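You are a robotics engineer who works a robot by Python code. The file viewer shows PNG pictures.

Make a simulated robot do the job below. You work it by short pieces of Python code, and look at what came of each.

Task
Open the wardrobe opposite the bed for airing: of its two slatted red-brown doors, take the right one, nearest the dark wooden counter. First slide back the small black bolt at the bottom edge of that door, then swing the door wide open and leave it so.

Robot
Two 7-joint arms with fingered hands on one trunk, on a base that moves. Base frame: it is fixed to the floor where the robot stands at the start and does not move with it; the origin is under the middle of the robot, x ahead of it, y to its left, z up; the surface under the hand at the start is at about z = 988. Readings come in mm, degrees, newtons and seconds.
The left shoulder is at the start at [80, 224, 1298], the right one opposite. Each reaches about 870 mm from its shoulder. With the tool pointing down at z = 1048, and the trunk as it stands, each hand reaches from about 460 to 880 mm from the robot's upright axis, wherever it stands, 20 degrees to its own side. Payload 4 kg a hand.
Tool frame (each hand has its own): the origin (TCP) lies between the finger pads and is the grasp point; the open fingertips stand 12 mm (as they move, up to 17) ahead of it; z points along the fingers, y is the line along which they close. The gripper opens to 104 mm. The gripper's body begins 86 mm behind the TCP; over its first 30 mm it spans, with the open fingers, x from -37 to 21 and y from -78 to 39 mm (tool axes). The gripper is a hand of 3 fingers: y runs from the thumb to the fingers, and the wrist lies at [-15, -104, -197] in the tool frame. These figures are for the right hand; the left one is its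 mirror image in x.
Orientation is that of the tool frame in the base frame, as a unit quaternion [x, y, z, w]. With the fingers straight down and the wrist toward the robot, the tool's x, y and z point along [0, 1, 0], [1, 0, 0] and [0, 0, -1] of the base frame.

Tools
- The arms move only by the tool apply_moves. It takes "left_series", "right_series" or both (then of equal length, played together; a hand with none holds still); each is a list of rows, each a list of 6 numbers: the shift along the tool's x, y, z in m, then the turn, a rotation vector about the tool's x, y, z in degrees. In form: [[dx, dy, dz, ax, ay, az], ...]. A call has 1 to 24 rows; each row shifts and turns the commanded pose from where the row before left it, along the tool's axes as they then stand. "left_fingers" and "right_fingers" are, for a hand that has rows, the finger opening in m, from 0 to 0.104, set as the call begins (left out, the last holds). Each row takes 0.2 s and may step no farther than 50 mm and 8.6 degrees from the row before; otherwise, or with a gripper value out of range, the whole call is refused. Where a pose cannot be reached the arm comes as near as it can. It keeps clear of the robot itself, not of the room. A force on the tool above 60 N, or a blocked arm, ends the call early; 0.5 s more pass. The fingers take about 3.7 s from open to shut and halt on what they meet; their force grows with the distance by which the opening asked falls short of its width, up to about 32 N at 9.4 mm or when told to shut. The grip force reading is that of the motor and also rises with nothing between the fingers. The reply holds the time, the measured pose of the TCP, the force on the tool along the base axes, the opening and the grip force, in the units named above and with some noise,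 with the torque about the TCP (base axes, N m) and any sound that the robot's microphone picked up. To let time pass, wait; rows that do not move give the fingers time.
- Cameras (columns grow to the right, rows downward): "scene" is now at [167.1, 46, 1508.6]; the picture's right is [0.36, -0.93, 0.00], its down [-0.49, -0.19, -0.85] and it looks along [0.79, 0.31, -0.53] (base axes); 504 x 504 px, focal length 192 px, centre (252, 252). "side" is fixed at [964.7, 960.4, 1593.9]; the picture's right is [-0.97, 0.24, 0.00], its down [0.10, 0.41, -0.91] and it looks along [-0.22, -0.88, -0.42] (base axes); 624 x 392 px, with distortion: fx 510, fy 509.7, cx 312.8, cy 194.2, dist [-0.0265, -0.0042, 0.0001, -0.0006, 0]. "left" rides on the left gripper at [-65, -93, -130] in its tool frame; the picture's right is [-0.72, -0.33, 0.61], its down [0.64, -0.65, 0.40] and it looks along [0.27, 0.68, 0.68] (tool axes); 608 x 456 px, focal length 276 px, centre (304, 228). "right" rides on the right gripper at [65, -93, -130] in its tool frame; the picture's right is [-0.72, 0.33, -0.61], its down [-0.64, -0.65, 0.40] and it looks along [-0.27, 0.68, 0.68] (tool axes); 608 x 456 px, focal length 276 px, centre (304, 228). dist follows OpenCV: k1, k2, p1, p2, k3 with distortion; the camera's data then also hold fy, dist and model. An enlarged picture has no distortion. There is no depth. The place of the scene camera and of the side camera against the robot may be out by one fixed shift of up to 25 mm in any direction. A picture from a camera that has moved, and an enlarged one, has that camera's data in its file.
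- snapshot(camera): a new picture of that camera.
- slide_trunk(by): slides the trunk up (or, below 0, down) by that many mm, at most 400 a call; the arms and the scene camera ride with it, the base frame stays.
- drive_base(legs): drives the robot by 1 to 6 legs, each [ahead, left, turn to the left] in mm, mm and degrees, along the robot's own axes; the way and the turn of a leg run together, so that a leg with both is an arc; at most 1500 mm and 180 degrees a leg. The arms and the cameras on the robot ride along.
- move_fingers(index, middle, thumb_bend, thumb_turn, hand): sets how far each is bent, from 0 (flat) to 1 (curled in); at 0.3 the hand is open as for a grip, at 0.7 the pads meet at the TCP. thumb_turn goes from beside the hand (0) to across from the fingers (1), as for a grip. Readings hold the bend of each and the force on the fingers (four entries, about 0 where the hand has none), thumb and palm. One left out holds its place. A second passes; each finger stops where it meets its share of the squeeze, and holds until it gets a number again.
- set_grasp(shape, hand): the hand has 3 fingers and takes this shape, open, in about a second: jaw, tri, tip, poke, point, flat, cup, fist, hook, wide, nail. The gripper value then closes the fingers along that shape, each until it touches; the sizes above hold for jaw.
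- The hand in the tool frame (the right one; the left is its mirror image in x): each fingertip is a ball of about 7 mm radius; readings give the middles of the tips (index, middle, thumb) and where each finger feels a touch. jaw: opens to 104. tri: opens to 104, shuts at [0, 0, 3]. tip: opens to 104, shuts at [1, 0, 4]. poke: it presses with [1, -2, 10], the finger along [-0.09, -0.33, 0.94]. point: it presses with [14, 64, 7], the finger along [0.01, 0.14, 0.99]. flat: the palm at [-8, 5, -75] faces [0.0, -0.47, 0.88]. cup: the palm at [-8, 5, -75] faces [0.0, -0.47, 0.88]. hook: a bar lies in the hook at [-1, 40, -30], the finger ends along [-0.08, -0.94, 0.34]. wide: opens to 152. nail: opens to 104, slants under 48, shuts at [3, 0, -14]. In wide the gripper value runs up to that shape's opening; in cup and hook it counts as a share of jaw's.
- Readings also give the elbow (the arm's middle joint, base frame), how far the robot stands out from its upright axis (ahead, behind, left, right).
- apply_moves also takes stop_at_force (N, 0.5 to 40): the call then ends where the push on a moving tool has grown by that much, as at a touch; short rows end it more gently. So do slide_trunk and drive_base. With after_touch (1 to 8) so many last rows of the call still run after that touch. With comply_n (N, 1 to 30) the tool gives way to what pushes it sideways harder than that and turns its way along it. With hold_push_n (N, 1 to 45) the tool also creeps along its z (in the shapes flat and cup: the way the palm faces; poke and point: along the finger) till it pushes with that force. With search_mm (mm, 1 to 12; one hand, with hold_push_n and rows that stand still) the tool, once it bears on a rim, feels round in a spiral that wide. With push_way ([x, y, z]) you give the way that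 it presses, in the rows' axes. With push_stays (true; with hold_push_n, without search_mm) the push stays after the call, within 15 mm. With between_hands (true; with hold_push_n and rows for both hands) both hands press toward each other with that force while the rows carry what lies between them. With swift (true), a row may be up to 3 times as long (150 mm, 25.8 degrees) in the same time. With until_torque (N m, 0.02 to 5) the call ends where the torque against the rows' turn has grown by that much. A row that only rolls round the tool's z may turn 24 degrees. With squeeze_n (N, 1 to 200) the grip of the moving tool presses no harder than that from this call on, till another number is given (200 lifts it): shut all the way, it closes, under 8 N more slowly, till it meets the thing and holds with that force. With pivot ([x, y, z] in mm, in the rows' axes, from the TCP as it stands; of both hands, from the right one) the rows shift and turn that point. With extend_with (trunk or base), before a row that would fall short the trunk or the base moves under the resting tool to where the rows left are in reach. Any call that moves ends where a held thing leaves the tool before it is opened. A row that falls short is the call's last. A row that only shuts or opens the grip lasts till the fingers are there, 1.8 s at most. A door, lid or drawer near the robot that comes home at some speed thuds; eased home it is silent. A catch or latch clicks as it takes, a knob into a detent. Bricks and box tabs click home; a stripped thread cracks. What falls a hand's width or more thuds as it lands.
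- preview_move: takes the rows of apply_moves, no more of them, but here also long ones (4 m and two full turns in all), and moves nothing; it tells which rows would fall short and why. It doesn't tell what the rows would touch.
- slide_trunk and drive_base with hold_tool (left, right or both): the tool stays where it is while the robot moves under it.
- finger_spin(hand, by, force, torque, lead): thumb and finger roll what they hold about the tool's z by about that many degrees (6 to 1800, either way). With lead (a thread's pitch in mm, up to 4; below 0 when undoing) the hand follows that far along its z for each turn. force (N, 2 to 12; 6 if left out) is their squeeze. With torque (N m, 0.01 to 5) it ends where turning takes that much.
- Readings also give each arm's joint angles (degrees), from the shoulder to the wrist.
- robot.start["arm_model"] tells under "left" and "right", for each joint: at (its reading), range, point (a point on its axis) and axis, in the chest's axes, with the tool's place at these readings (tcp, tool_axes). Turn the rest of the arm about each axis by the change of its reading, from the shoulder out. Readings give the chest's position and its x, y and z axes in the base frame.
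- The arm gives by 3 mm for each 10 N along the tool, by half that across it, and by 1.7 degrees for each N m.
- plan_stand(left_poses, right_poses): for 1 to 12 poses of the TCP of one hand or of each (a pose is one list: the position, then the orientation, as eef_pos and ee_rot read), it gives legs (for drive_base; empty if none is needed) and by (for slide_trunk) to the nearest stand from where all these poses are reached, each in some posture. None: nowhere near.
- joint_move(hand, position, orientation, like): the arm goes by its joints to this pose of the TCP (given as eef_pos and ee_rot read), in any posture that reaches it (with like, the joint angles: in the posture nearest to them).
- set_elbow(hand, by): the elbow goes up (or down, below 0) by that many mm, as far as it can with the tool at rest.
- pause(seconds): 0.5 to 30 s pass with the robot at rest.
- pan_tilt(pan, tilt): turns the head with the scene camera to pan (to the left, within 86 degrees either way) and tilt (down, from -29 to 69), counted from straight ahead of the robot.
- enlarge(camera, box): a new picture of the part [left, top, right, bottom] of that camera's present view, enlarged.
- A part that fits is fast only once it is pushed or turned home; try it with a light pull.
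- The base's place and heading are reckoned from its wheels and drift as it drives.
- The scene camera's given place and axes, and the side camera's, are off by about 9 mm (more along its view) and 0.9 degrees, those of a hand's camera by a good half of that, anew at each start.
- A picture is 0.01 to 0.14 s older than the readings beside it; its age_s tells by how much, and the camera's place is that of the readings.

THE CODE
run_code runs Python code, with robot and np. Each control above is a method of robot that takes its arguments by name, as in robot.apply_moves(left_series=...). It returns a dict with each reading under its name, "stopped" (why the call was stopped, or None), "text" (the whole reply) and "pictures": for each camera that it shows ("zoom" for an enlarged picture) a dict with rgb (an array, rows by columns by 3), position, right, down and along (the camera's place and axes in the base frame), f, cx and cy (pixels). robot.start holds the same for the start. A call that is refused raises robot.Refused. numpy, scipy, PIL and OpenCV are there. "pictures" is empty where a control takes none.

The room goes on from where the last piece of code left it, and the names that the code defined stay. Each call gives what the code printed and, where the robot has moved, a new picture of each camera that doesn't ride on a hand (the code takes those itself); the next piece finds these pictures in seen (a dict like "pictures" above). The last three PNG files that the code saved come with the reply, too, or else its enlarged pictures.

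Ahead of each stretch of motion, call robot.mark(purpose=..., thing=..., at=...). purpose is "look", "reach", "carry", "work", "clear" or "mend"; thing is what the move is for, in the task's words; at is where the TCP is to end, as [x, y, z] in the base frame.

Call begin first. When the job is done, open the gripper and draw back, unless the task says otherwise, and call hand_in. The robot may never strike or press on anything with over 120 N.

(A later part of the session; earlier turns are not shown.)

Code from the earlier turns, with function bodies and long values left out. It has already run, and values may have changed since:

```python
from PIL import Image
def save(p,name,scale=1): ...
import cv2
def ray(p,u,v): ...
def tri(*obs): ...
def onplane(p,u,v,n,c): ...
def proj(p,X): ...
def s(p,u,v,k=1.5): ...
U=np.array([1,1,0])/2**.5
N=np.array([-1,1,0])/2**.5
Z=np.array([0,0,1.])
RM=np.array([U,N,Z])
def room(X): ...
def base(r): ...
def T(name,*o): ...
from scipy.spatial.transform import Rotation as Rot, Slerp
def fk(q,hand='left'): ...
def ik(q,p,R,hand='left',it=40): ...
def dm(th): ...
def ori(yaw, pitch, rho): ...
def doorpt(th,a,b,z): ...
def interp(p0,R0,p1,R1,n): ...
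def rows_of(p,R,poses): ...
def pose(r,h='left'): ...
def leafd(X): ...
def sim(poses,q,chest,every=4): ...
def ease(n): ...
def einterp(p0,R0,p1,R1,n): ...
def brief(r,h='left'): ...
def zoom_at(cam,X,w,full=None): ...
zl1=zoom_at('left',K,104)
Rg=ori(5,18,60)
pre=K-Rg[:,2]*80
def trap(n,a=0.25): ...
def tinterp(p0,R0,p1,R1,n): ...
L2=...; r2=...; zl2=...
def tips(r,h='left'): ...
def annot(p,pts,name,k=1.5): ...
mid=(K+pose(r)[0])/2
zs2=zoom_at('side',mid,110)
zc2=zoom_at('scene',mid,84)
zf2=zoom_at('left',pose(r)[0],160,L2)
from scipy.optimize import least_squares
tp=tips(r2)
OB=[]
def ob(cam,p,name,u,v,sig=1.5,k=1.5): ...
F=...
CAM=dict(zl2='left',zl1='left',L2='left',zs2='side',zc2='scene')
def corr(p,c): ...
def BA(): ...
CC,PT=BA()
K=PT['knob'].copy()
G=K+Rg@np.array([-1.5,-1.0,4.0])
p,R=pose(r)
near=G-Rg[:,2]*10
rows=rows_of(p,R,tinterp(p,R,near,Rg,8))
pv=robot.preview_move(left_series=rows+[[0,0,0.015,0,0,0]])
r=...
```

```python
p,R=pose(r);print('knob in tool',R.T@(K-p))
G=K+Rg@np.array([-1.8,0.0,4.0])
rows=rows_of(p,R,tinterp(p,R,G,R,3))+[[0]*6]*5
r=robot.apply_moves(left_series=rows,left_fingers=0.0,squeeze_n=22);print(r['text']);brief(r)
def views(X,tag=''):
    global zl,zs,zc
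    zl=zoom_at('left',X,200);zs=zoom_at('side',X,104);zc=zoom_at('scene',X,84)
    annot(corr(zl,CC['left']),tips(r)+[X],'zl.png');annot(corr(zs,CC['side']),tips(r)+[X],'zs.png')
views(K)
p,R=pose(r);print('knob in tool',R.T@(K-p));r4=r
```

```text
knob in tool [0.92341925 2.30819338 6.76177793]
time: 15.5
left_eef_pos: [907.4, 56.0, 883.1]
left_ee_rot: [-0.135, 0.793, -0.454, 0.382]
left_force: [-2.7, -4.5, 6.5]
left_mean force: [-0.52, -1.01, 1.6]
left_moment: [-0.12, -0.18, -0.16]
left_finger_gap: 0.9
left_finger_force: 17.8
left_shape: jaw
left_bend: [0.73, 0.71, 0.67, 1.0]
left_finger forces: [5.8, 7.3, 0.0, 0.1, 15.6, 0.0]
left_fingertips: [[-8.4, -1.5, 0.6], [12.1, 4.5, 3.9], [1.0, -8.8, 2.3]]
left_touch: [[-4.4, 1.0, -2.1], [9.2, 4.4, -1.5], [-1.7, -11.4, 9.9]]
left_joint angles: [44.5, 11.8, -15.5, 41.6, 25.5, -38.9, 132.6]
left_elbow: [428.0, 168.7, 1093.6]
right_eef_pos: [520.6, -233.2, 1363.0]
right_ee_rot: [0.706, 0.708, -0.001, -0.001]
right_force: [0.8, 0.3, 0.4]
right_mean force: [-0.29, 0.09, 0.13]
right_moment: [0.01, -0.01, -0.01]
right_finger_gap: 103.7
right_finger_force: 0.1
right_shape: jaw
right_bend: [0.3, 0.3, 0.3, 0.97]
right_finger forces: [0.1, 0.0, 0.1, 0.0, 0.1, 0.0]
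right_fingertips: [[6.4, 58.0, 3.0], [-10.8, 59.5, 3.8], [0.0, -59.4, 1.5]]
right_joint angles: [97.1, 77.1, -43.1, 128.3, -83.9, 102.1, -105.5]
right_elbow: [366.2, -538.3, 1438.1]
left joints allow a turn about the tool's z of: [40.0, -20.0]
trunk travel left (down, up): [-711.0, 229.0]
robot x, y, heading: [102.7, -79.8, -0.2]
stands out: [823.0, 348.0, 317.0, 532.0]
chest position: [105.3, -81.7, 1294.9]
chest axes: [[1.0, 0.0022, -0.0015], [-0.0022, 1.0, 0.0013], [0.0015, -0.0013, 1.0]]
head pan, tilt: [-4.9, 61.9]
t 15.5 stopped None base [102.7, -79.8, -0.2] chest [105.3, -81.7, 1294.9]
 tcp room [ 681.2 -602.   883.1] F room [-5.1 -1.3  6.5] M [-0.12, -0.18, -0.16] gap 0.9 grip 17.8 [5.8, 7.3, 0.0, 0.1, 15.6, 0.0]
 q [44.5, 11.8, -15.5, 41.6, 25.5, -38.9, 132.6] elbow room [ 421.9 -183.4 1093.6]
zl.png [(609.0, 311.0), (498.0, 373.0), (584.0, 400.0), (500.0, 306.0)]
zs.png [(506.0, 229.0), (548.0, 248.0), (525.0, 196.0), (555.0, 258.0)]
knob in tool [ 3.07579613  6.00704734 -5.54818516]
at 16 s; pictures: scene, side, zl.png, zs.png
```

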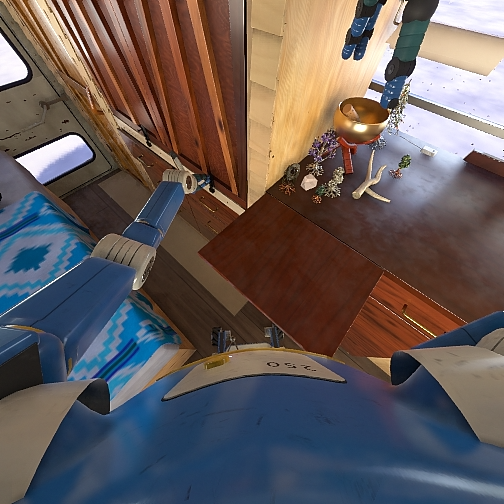

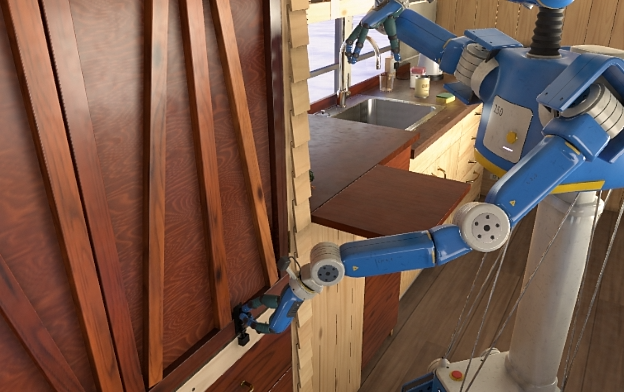

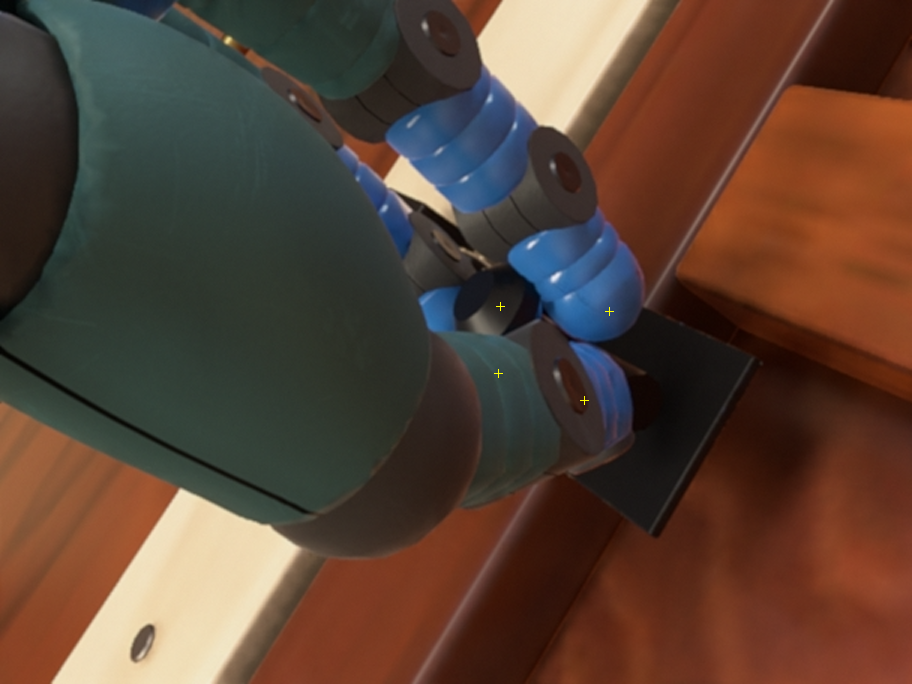

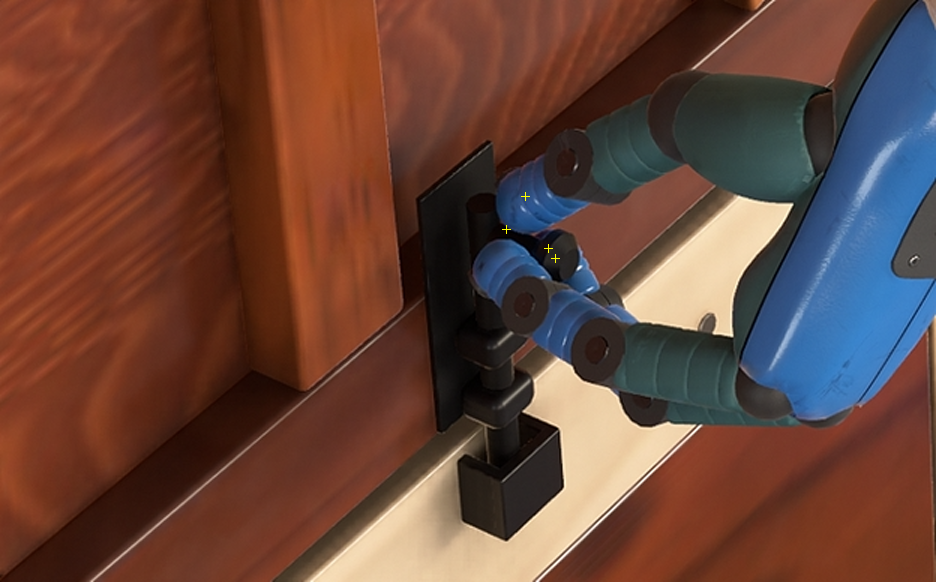

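```python
q=robot.snapshot(camera='left');print(q['text'])
views(K);save(zc,'zc.png',1.5)
```

```text
taken
zl.png [(609.0, 311.0), (498.0, 373.0), (584.0, 400.0), (500.0, 306.0)]
zs.png [(506.0, 229.0), (548.0, 248.0), (525.0, 196.0), (555.0, 258.0)]
at 16 s; pictures: zl.png, zs.png, zc.png
```

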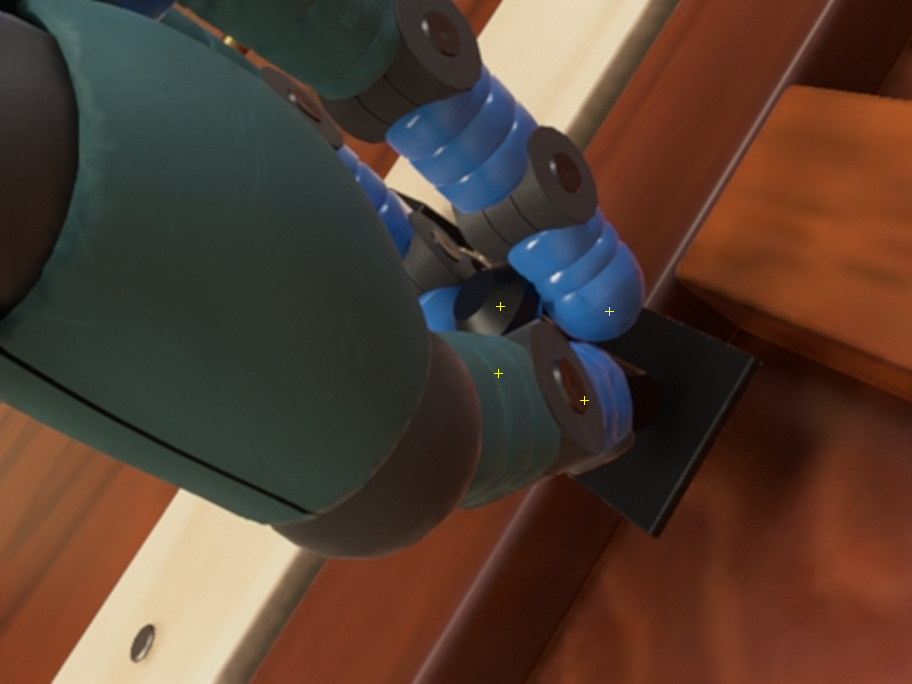

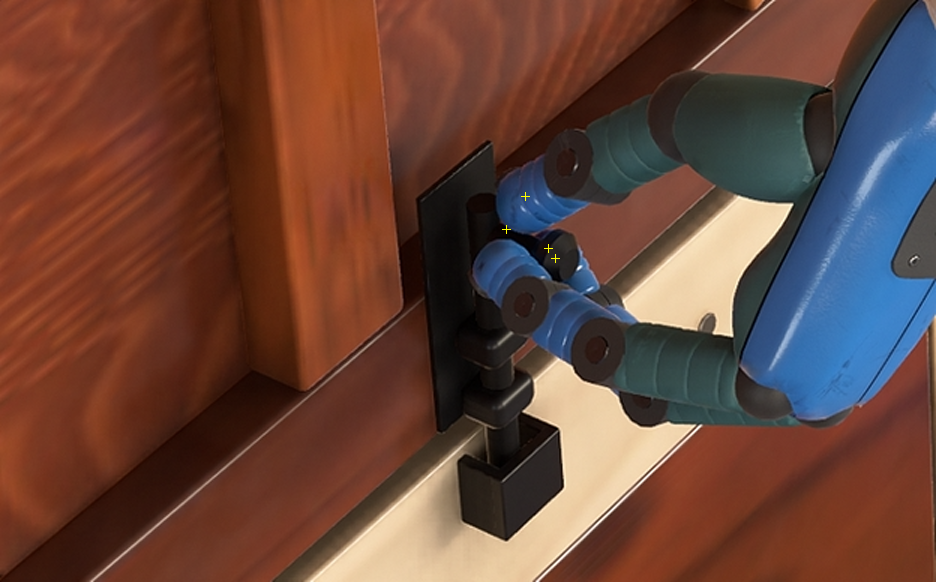

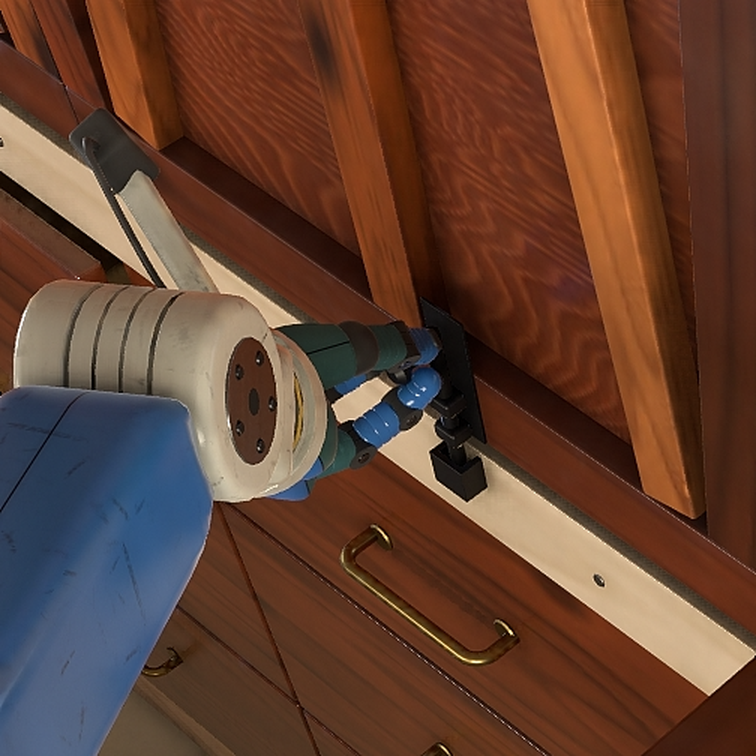

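```python
p,R=pose(r)
up=p+Z*28+N*1.0
robot.mark(purpose='work',thing='small black bolt: slide it back (up)',at=[float(x) for x in up])
rows=rows_of(p,R,interp(p,R,up,R,12))
r=robot.apply_moves(left_series=rows,stop_at_force=16);print(r['text'][:900]);brief(r)
views(K+Z*15);save(zc,'zc.png',1.5)
```

```text
time: 18.4
left_eef_pos: [904.8, 53.3, 903.5]
left_ee_rot: [-0.138, 0.798, -0.451, 0.376]
left_force: [-0.2, -7.6, -1.4]
left_moment: [-0.08, 0.0, 0.02]
left_finger_gap: 0.0
left_finger_force: 22.0
left_shape: jaw
left_bend: [0.74, 0.7, 0.71, 1.0]
left_finger forces: [0.2, 1.5, 0.0, 0.0, 19.1, 0.0]
left_fingertips: [[-4.2, -8.0, -0.8], [14.4, 3.2, 6.3], [6.5, -2.3, 0.1]]
left_touch: [-, [10.1, 14.3, -7.3], [3.9, -1.3, -0.9]]
left_joint angles: [43.2, 13.7, -16.9, 48.9, 24.7, -44.8, 136.2]
left_elbow: [423.2, 177.5, 1088.8]
right_eef_pos: [521.4, -233.3, 1361.9]
right_ee_rot: [0.706, 0.708, 0.0, -0.002]
right_force: [0.4, 0.3, 0.5]
right_moment: [0.03, -0.02, 0.02]
right_finger_gap: 103.7
right_finger_force: 0.1
right_shape: jaw
right_bend: [0.3, 0.3, 0.3, 0.97]
right_finger forces: [0.0, 0.0, 0.0, 0.1, 0.0, 0.1]
right_fingertips: [[6.4, 58.0, 3.0], [-10.8, 59.5, 3.8], [0.0, -59.4, 1.5]]

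t 18.4 stopped None base [102.7, -79.8, -0.2] chest [106.0, -82.3, 1295.3]
 tcp room [ 677.5 -602.1  903.5] F room [-5.5 -5.2 -1.4] M [-0.08, 0.0, 0.02] gap 0.0 grip 22.0 [0.2, 1.5, 0.0, 0.0, 19.1, 0.0]
 q [43.2, 13.7, -16.9, 48.9, 24.7, -44.8, 136.2] elbow room [ 424.8 -173.7 1088.8]
zl.png [(597.0, 399.0), (501.0, 427.0), (528.0, 414.0), (499.0, 309.0)]
zs.png [(525.0, 169.0), (551.0, 212.0), (550.0, 191.0), (552.0, 253.0)]
at 18 s; pictures: scene, side, zl.png, zs.png, zc.png
```

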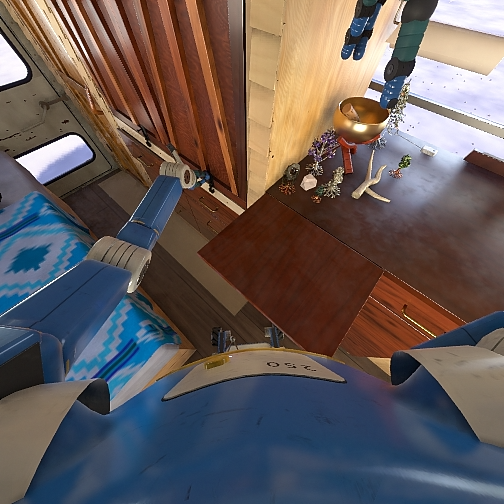

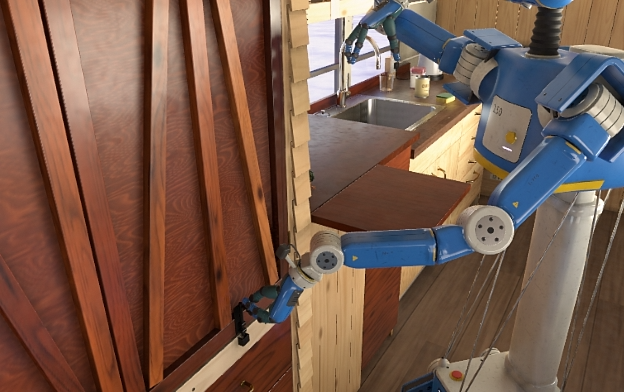

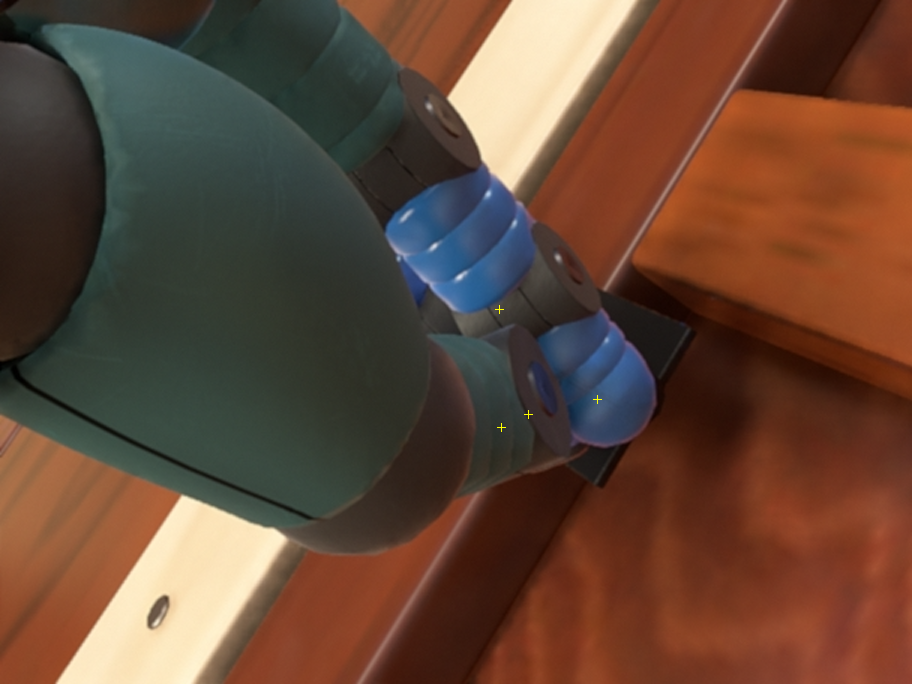

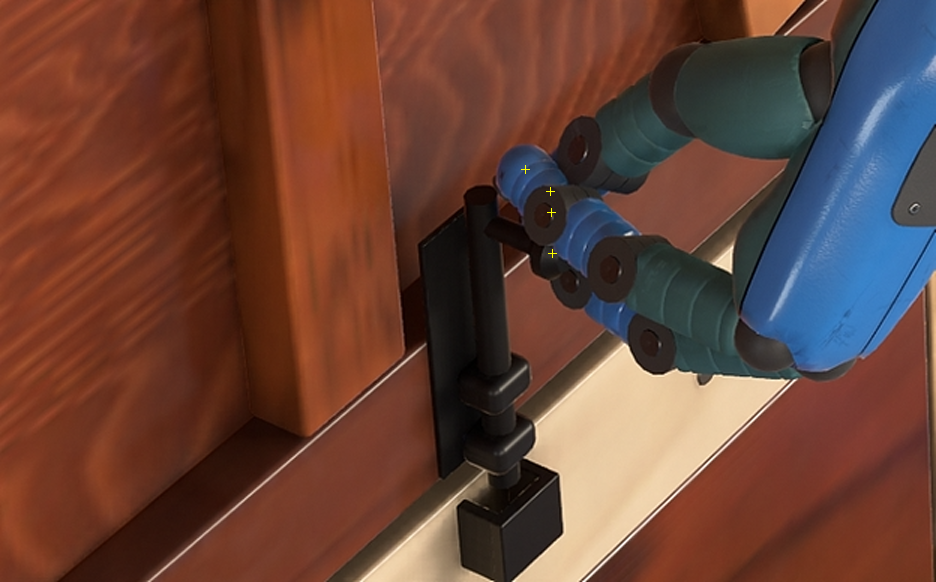

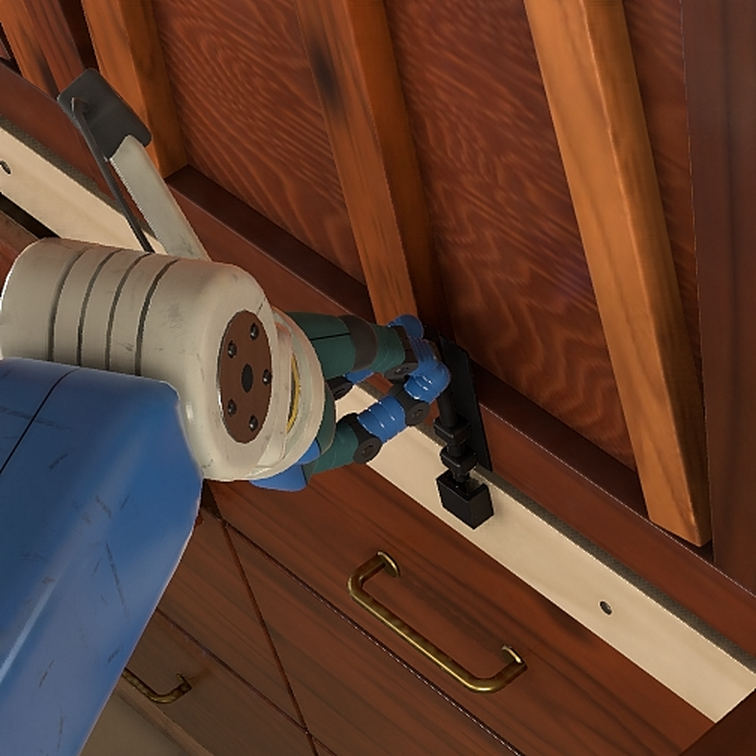

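```python
for t in tips(r): print(room(t))
p,R=pose(r);print('touch',[room(p+R@np.array(t)) for t in ([10.1,14.3,-7.3],[3.9,-1.3,-.9])])
zz=zoom_at('side',K-Z*30,64)
im=np.clip((zz['rgb']/255.)**0.5*255,0,255);Image.fromarray(im.astype(np.uint8)).resize((int(im.shape[1]*2),int(im.shape[0]*2)),Image.LANCZOS).save('g.png')
czs=corr(zs,CC['side'])
print('rod top',room(onplane(czs,481/1.5,193/1.5,U,681)),'knob',room(onplane(czs,553/1.5,250/1.5,U,681)),'rod bottom',room(onplane(czs,505/1.5,479/1.5,U,681)))
```

```text
[ 677.3 -604.2  912.3]
[ 666.9 -605.9  892.1]
[ 670.7 -602.4  902.3]
touch [array([ 674.9, -589.9,  889.2]), array([ 673.4, -601.3,  903. ])]
rod top [ 681.  -615.7  903.2] knob [ 681.  -594.2  894.4] rod bottom [ 681.  -615.7  814. ]
at 18 s; pictures: g.png
```

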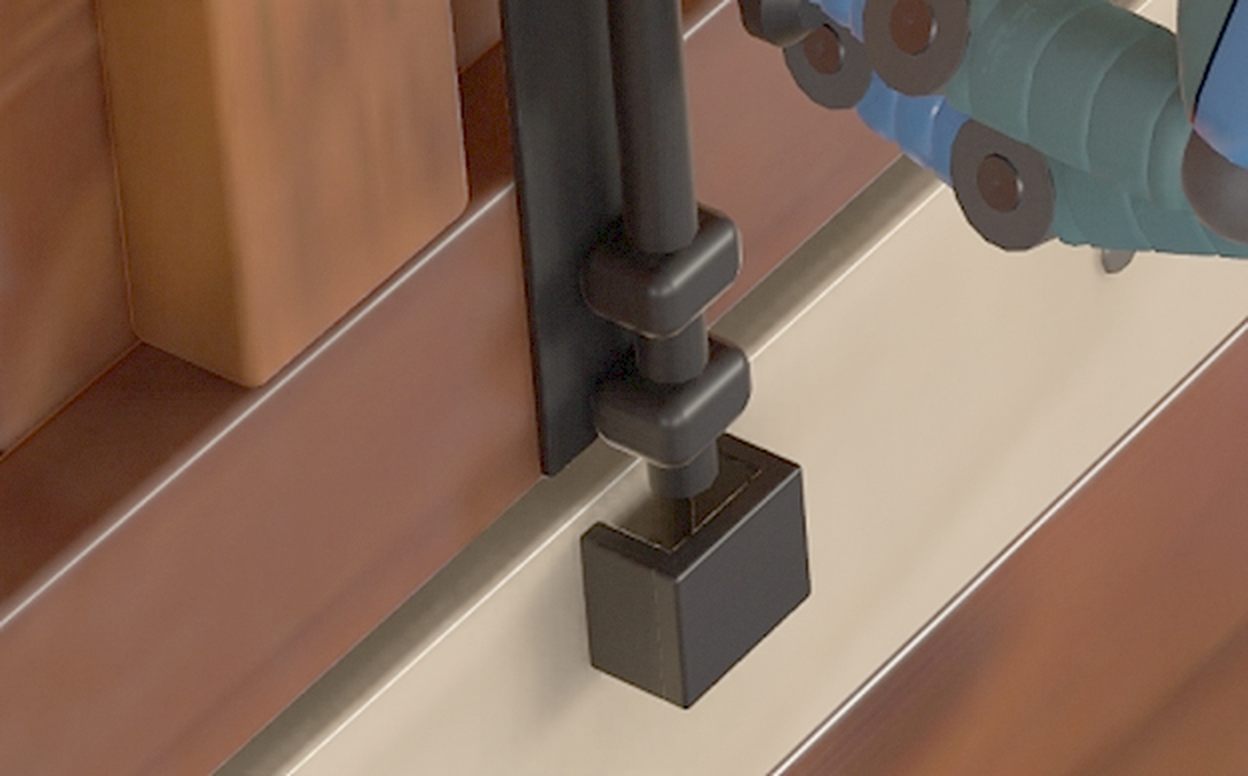

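```python
K1=base([681,-594.5,895.2])
Rg2=ori(7,10,60)
G2=K1-Rg2@np.array([2.0,3.0,-4.5])
robot.mark(purpose='mend',thing='knob of the small black bolt: take it again after the fingers slipped',at=[float(x) for x in G2])
p,R=pose(r)
way=[(-4,0,3),(-8,0,8),(-11,4,13),(-11,13,15),(-9,22,14),(-6,27,10)]
r=robot.apply_moves(left_series=rows_of(p,R,[(p+base(w),R) for w in way]));brief(r)
views(K1)
```

```text
t 19.6 stopped stopped in row 5 (left hand): the held thing left the tool; the commanded pose is now the measured one base [102.9, -83.9, 0.1] chest [105.1, -79.1, 1294.9]
 tcp room [ 671.4 -584.7  920.2] F room [-0.6  0.4  1. ] M [0.01, 0.01, 0.01] gap 0.0 grip 21.7 [0.0, 0.1, 0.0, 0.2, 0.0, 0.0]
 q [39.1, 15.3, -16.5, 59.3, 22.6, -50.5, 138.9] elbow room [ 426.5 -149.5 1075.2]
zl.png [(534.0, 399.0), (462.0, 391.0), (461.0, 391.0), (496.0, 311.0)]
zs.png [(594.0, 131.0), (603.0, 185.0), (618.0, 164.0), (552.0, 256.0)]
at 20 s; pictures: scene, side, zl.png, zs.png
```

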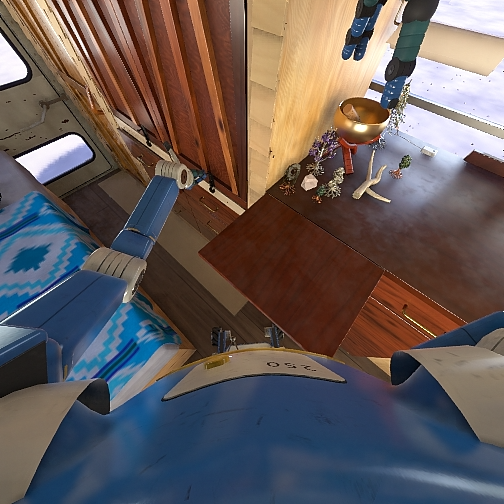

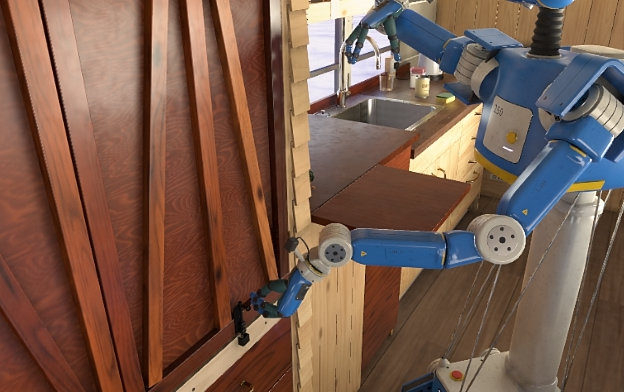

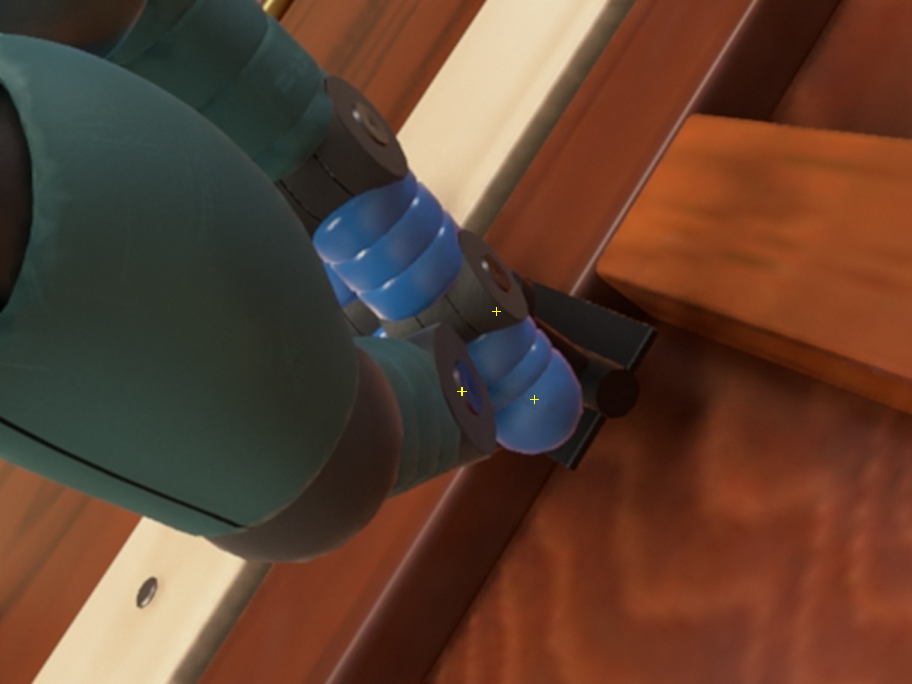

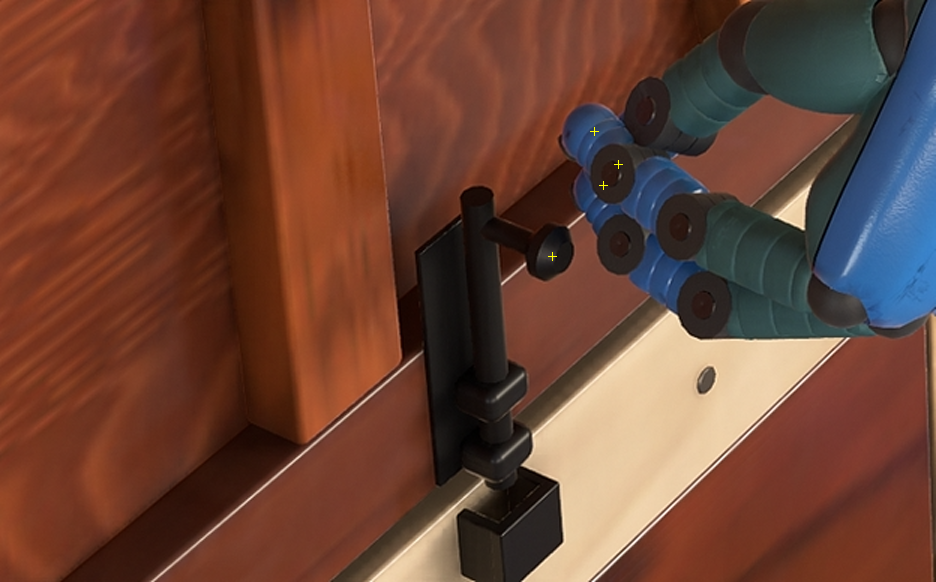

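```python
czs=corr(zs,CC['side'])
print('rod top',room(onplane(czs,477/1.5,195/1.5,U,681)),'knob',room(onplane(czs,549.5/1.5,252/1.5,U,681)))
K1=base([681,-594.7,897.0]);G2=K1-Rg2@np.array([2.0,3.0,-4.5])
p,R=pose(r)
from scipy.interpolate import CubicSpline
def spline(pts,Rs,n,a=0.25):
    pts=np.array(pts);d=np.r_[0,np.cumsum(np.linalg.norm(np.diff(pts,axis=0),axis=1))];d/=d[-1]
    cs=CubicSpline(d,pts,bc_type='natural')
    idx=[i for i,x in enumerate(Rs) if x is not None];sl=Slerp(d[idx],Rot.from_matrix([Rs[i] for i in idx]))
    return [(cs(t),sl(min(t,1)).as_matrix()) for t in trap(n,a)]
path=spline([p,base([673,-574,912]),G2-Rg2[:,2]*24,G2-Rg2[:,2]*12,G2-Rg2[:,2]*2],[R,None,Rg2,None,Rg2],12,.15)
print([room(x[0]).tolist() for x in path])
r=robot.apply_moves(left_series=rows_of(p,R,path),left_fingers=0.024);brief(r)
views(K1);p,R=pose(r);print('knob in tool',R.T@(K1-p),r['left_fingertips']);save(zc,'zc.png',1.5)
```

```text
rod top [ 681.  -616.8  904.9] knob [ 681.  -595.2  896.1]
[[671.3, -583.4, 919.6], [671.2, -579.7, 917.6], [671.7, -576.0, 915.0], [673.2, -573.9, 911.7], [675.9, -573.8, 907.8], [678.5, -575.6, 904.5], [680.0, -579.1, 902.6], [680.3, -583.7, 902.1], [680.4, -588.5, 901.8], [680.9, -593.0, 901.1], [681.4, -596.6, 900.4], [681.6, -597.7, 900.1]]
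t 23.1 stopped None base [102.9, -84.0, 0.1] chest [105.3, -79.4, 1294.9]
 tcp room [ 682.6 -597.6  900.8] F room [ 0.1 -0.1  0.8] M [0.02, 0.04, 0.0] gap 26.7 grip 0.1 [0.0, 0.0, 0.0, 0.0, 0.0, 0.0]
 q [39.4, 12.5, -14.4, 50.0, 24.0, -35.8, 137.1] elbow room [ 414.7 -163.6 1072.3]
zl.png [(540.0, 199.0), (455.0, 269.0), (598.0, 435.0), (501.0, 304.0)]
zs.png [(502.0, 323.0), (542.0, 318.0), (537.0, 163.0), (551.0, 259.0)]
knob in tool [ 3.1780617   3.10044509 -2.33744556] [[-6.4, 18.4, 4.1], [10.9, 18.6, 3.9], [0.0, -19.7, 1.4]]
at 23 s; pictures: scene, side, zl.png, zs.png, zc.png
```

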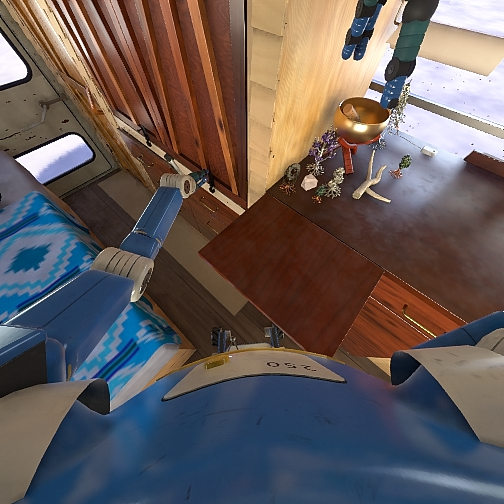

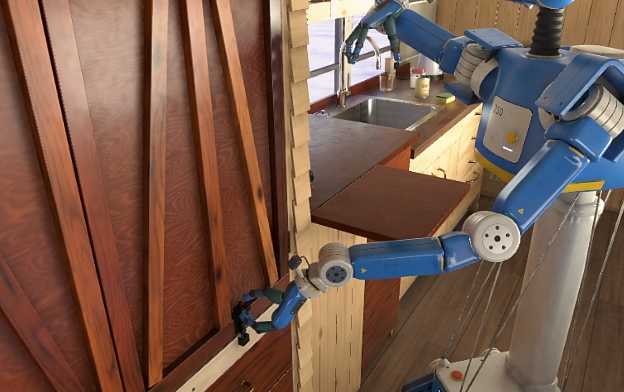

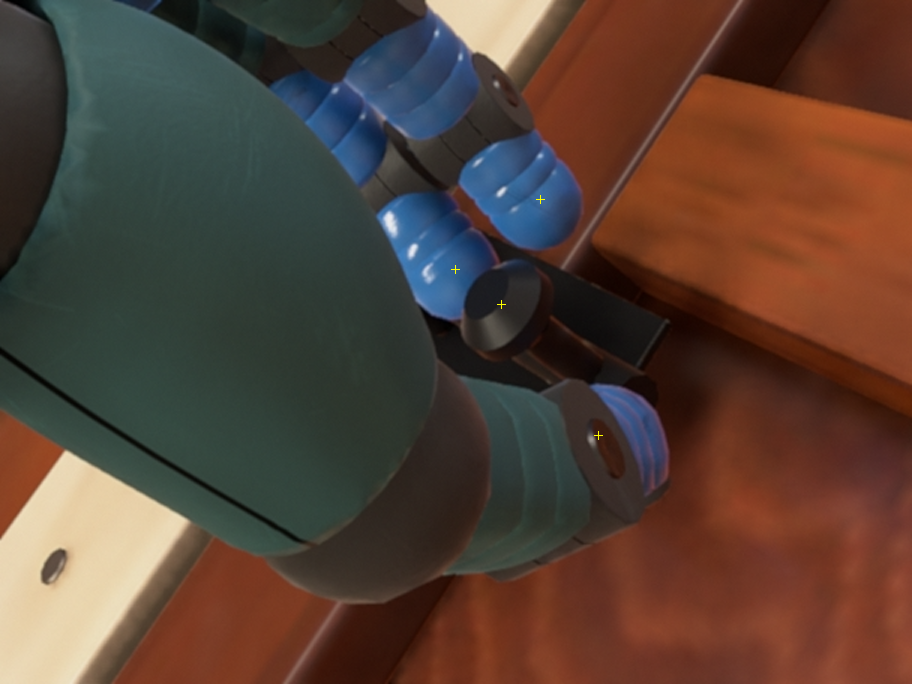

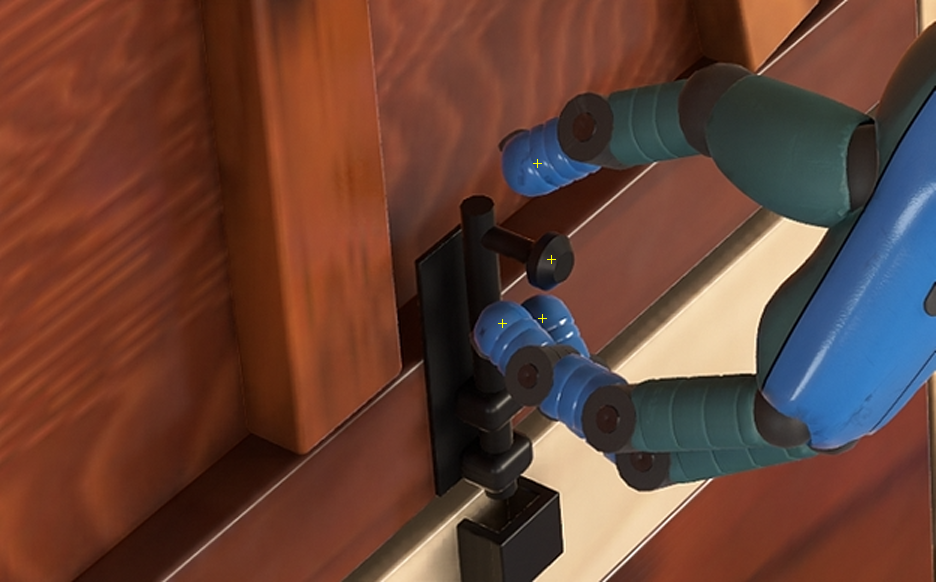

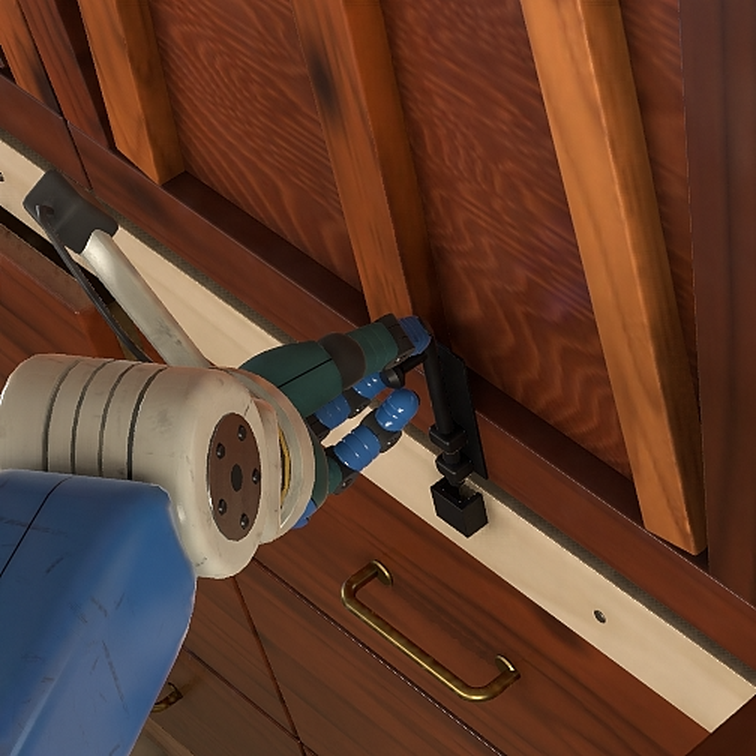

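```python
robot.mark(purpose='reach',thing='knob of the small black bolt',at=[float(x) for x in G2])
r=robot.apply_moves(left_series=[[0.0005,0,0.0008,0,0,0]]*2+[[0]*6]*3,left_fingers=0.006,squeeze_n=14);brief(r)
print(r['left_fingertips'],r.get('left_touch'),r.get('left_mean force'))
views(K1);p,R=pose(r);print('knob in tool',R.T@(K1-p))
```

```text
t 25.3 stopped None base [102.9, -84.0, 0.1] chest [106.6, -81.3, 1294.2]
 tcp room [ 682.2 -600.5  901.5] F room [ 1.9 -2.3  1.6] M [-0.01, -0.05, -0.01] gap 8.8 grip 10.7 [5.6, 3.4, 0.0, 0.0, 8.6, 0.0]
 q [39.9, 12.2, -14.3, 49.2, 23.9, -35.3, 137.1] elbow room [ 415.9 -165.2 1074.3]
[[-5.9, 7.0, 2.9], [11.0, 10.5, 3.2], [-0.6, -7.1, 1.2]] [[-3.2, 6.6, -0.5], [8.2, 8.2, -1.0], [0.1, -4.8, -1.6]] [3.12, -0.32, 1.16]
zl.png [(577.0, 271.0), (483.0, 325.0), (579.0, 370.0), (501.0, 306.0)]
zs.png [(502.0, 269.0), (538.0, 278.0), (524.0, 209.0), (551.0, 259.0)]
knob in tool [ 3.14052211  4.46417039 -5.02891703]
at 25 s; pictures: scene, side, zl.png, zs.png
```

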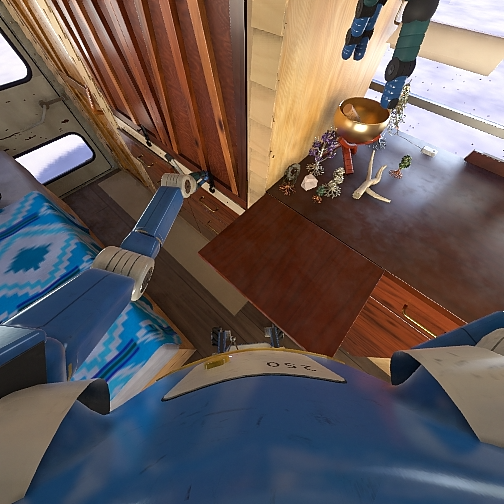

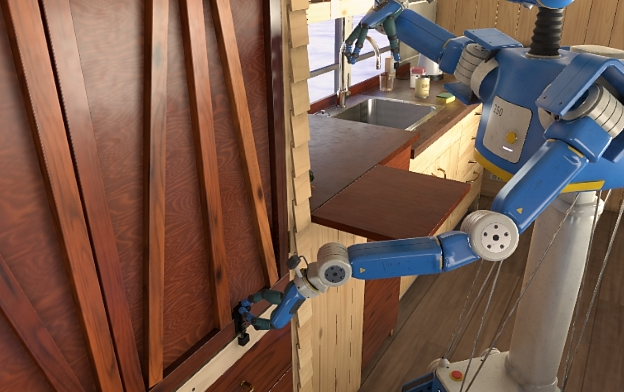

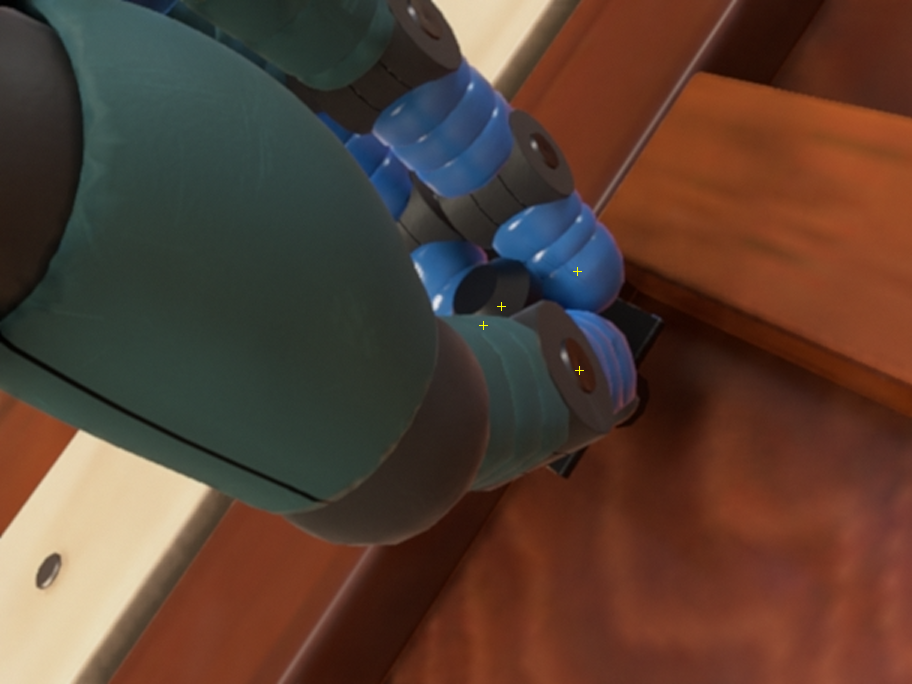

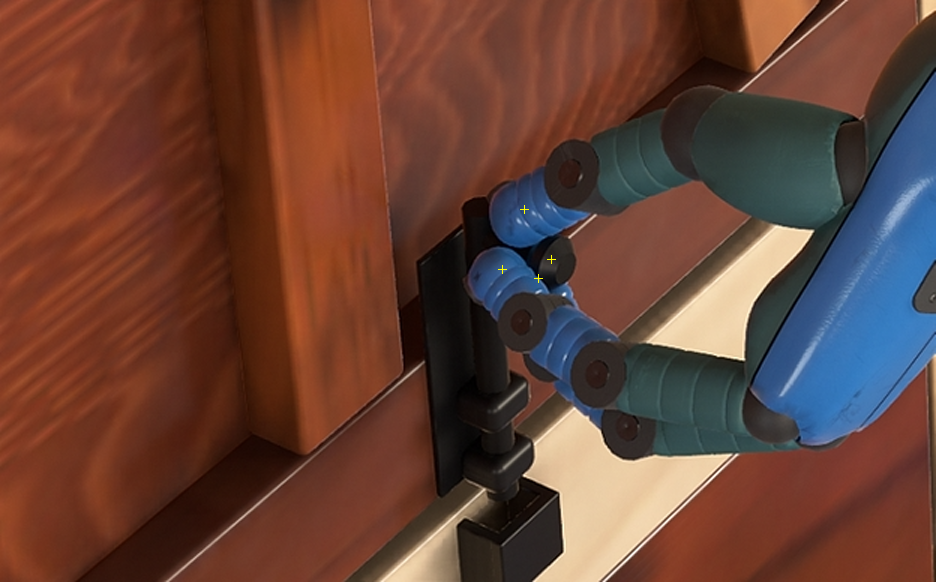

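```python
p,R=pose(r);up=p+Z*7
robot.mark(purpose='work',thing='small black bolt: slide it fully back',at=[float(x) for x in up])
r=robot.apply_moves(left_series=rows_of(p,R,interp(p,R,up,R,5)),stop_at_force=8);brief(r)
print(r['left_fingertips'],r.get('left_touch'),r.get('left_mean force'))
views(K1)
```

```text
t 26.8 stopped None base [102.9, -84.0, 0.1] chest [107.7, -80.2, 1295.1]
 tcp room [ 682.2 -601.   904.8] F room [ 2.8 -3.1 -1.7] M [-0.01, 0.0, 0.01] gap 6.1 grip 2.4 [4.3, 2.6, 0.0, 0.0, 0.9, 0.1]
 q [39.5, 12.4, -14.1, 50.9, 23.3, -36.8, 137.7] elbow room [ 417.6 -165.6 1074.8]
[[-6.0, 8.1, 3.6], [11.1, 10.5, 4.3], [-0.2, -6.8, 2.2]] [[-2.8, 8.1, -0.1], [8.0, 10.4, 0.0], [1.6, -2.8, -1.6]] None
zl.png [(591.0, 277.0), (502.0, 338.0), (594.0, 381.0), (500.0, 307.0)]
zs.png [(496.0, 262.0), (532.0, 266.0), (519.0, 198.0), (551.0, 259.0)]
at 27 s; pictures: scene, side, zl.png, zs.png
```

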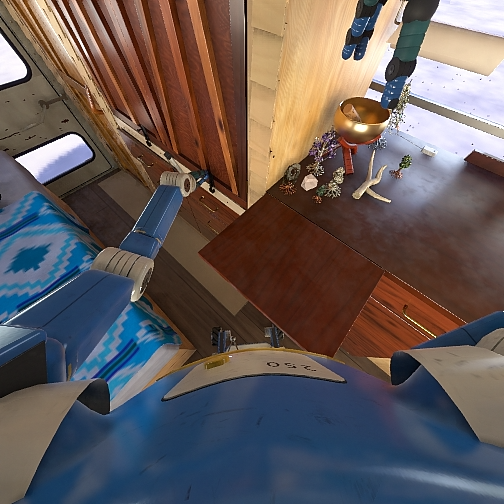

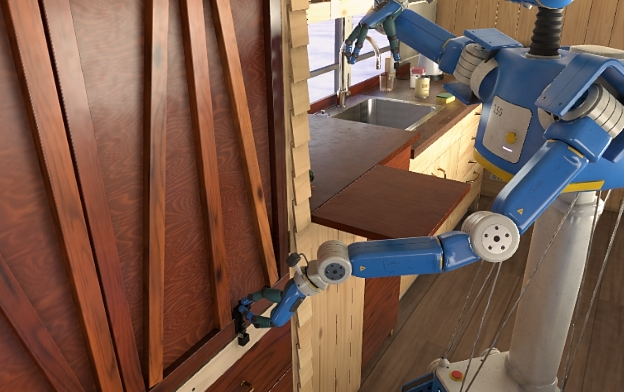

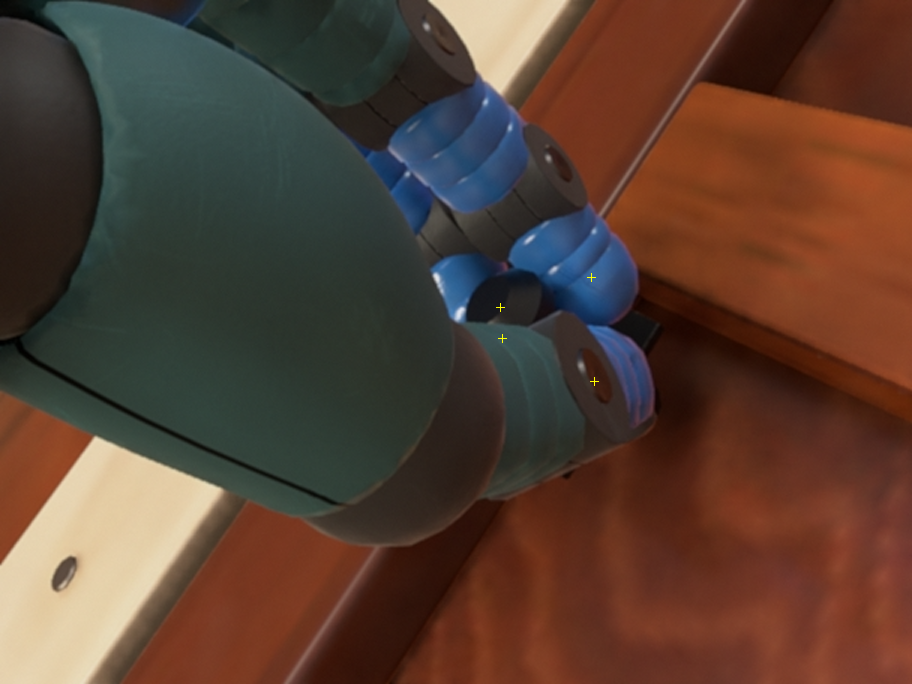

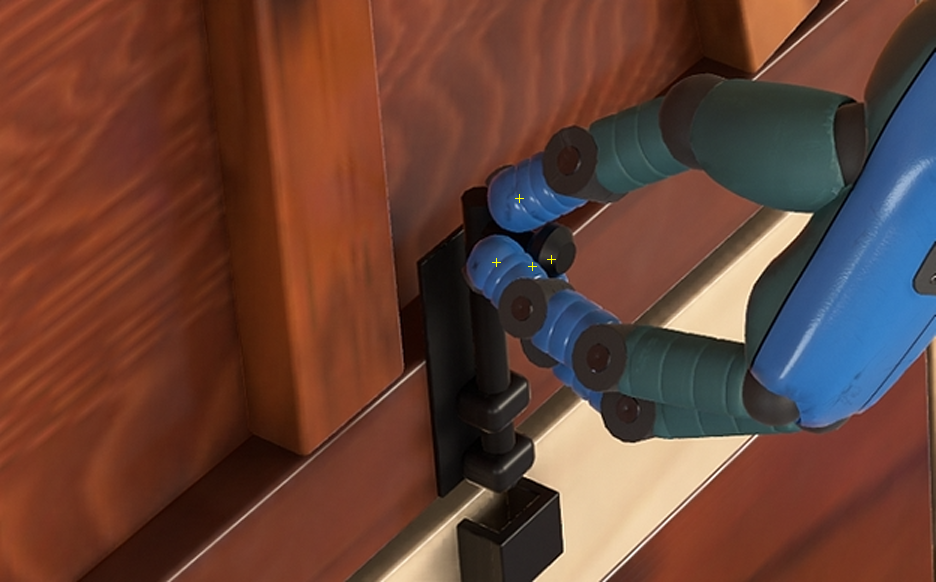

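```python
p,R=pose(r);up=p+Z*6+N*1.5
r=robot.apply_moves(left_series=rows_of(p,R,interp(p,R,up,R,5)),left_fingers=0.0028,stop_at_force=6);brief(r)
print(r['text'][:700])
views(K1)
```

```text
t 28.4 stopped None base [102.9, -84.0, 0.1] chest [108.0, -80.4, 1295.1]
 tcp room [ 681.7 -600.3  910.7] F room [ 4.  -4.  -2.4] M [-0.01, -0.07, 0.0] gap 4.8 grip 7.3 [4.7, 3.9, 0.0, 0.0, 2.9, 0.0]
 q [39.2, 12.6, -13.9, 52.4, 23.1, -38.0, 138.0] elbow room [ 418.  -160.9 1072.4]
time: 28.4
left_eef_pos: [906.5, 57.5, 910.7]
left_ee_rot: [-0.147, 0.752, -0.484, 0.422]
left_force: [5.7, 0.0, -2.4]
left_moment: [-0.01, -0.07, 0.0]
left_finger_gap: 4.8
left_finger_force: 7.3
left_shape: jaw
left_bend: [0.7, 0.67, 0.68, 1.0]
left_finger forces: [4.7, 3.9, 0.0, 0.0, 2.9, 0.0]
left_fingertips: [[-7.5, 6.9, 3.3], [11.1, 10.5, 4.3], [-1.2, -6.0, 1.5]]
left_touch: [[-1.5, 7.1, 0.3], [9.3, 10.3, -0.1], [0.1, -0.6, -1.9]]
left_joint angles: [39.2, 12.6, -13.9, 52.4, 23.1, -38.0, 138.0]
left_elbow: [409.4, 181.8, 1072.4]
right_eef_pos: [523.1, -231.4, 1362.3]
right_ee_rot: [0.706, 0.708, -0.002, -0.002]
right_force: [-0.5, -0.5, 0.3]
right_moment: [-0.01, 0.01, 0.03]
right_finge
zl.png [(618.0, 288.0), (519.0, 350.0), (611.0, 384.0), (501.0, 307.0)]
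zs.png [(496.0, 237.0), (534.0, 246.0), (521.0, 182.0), (551.0, 259.0)]
at 28 s; pictures: scene, side, zl.png, zs.png
```

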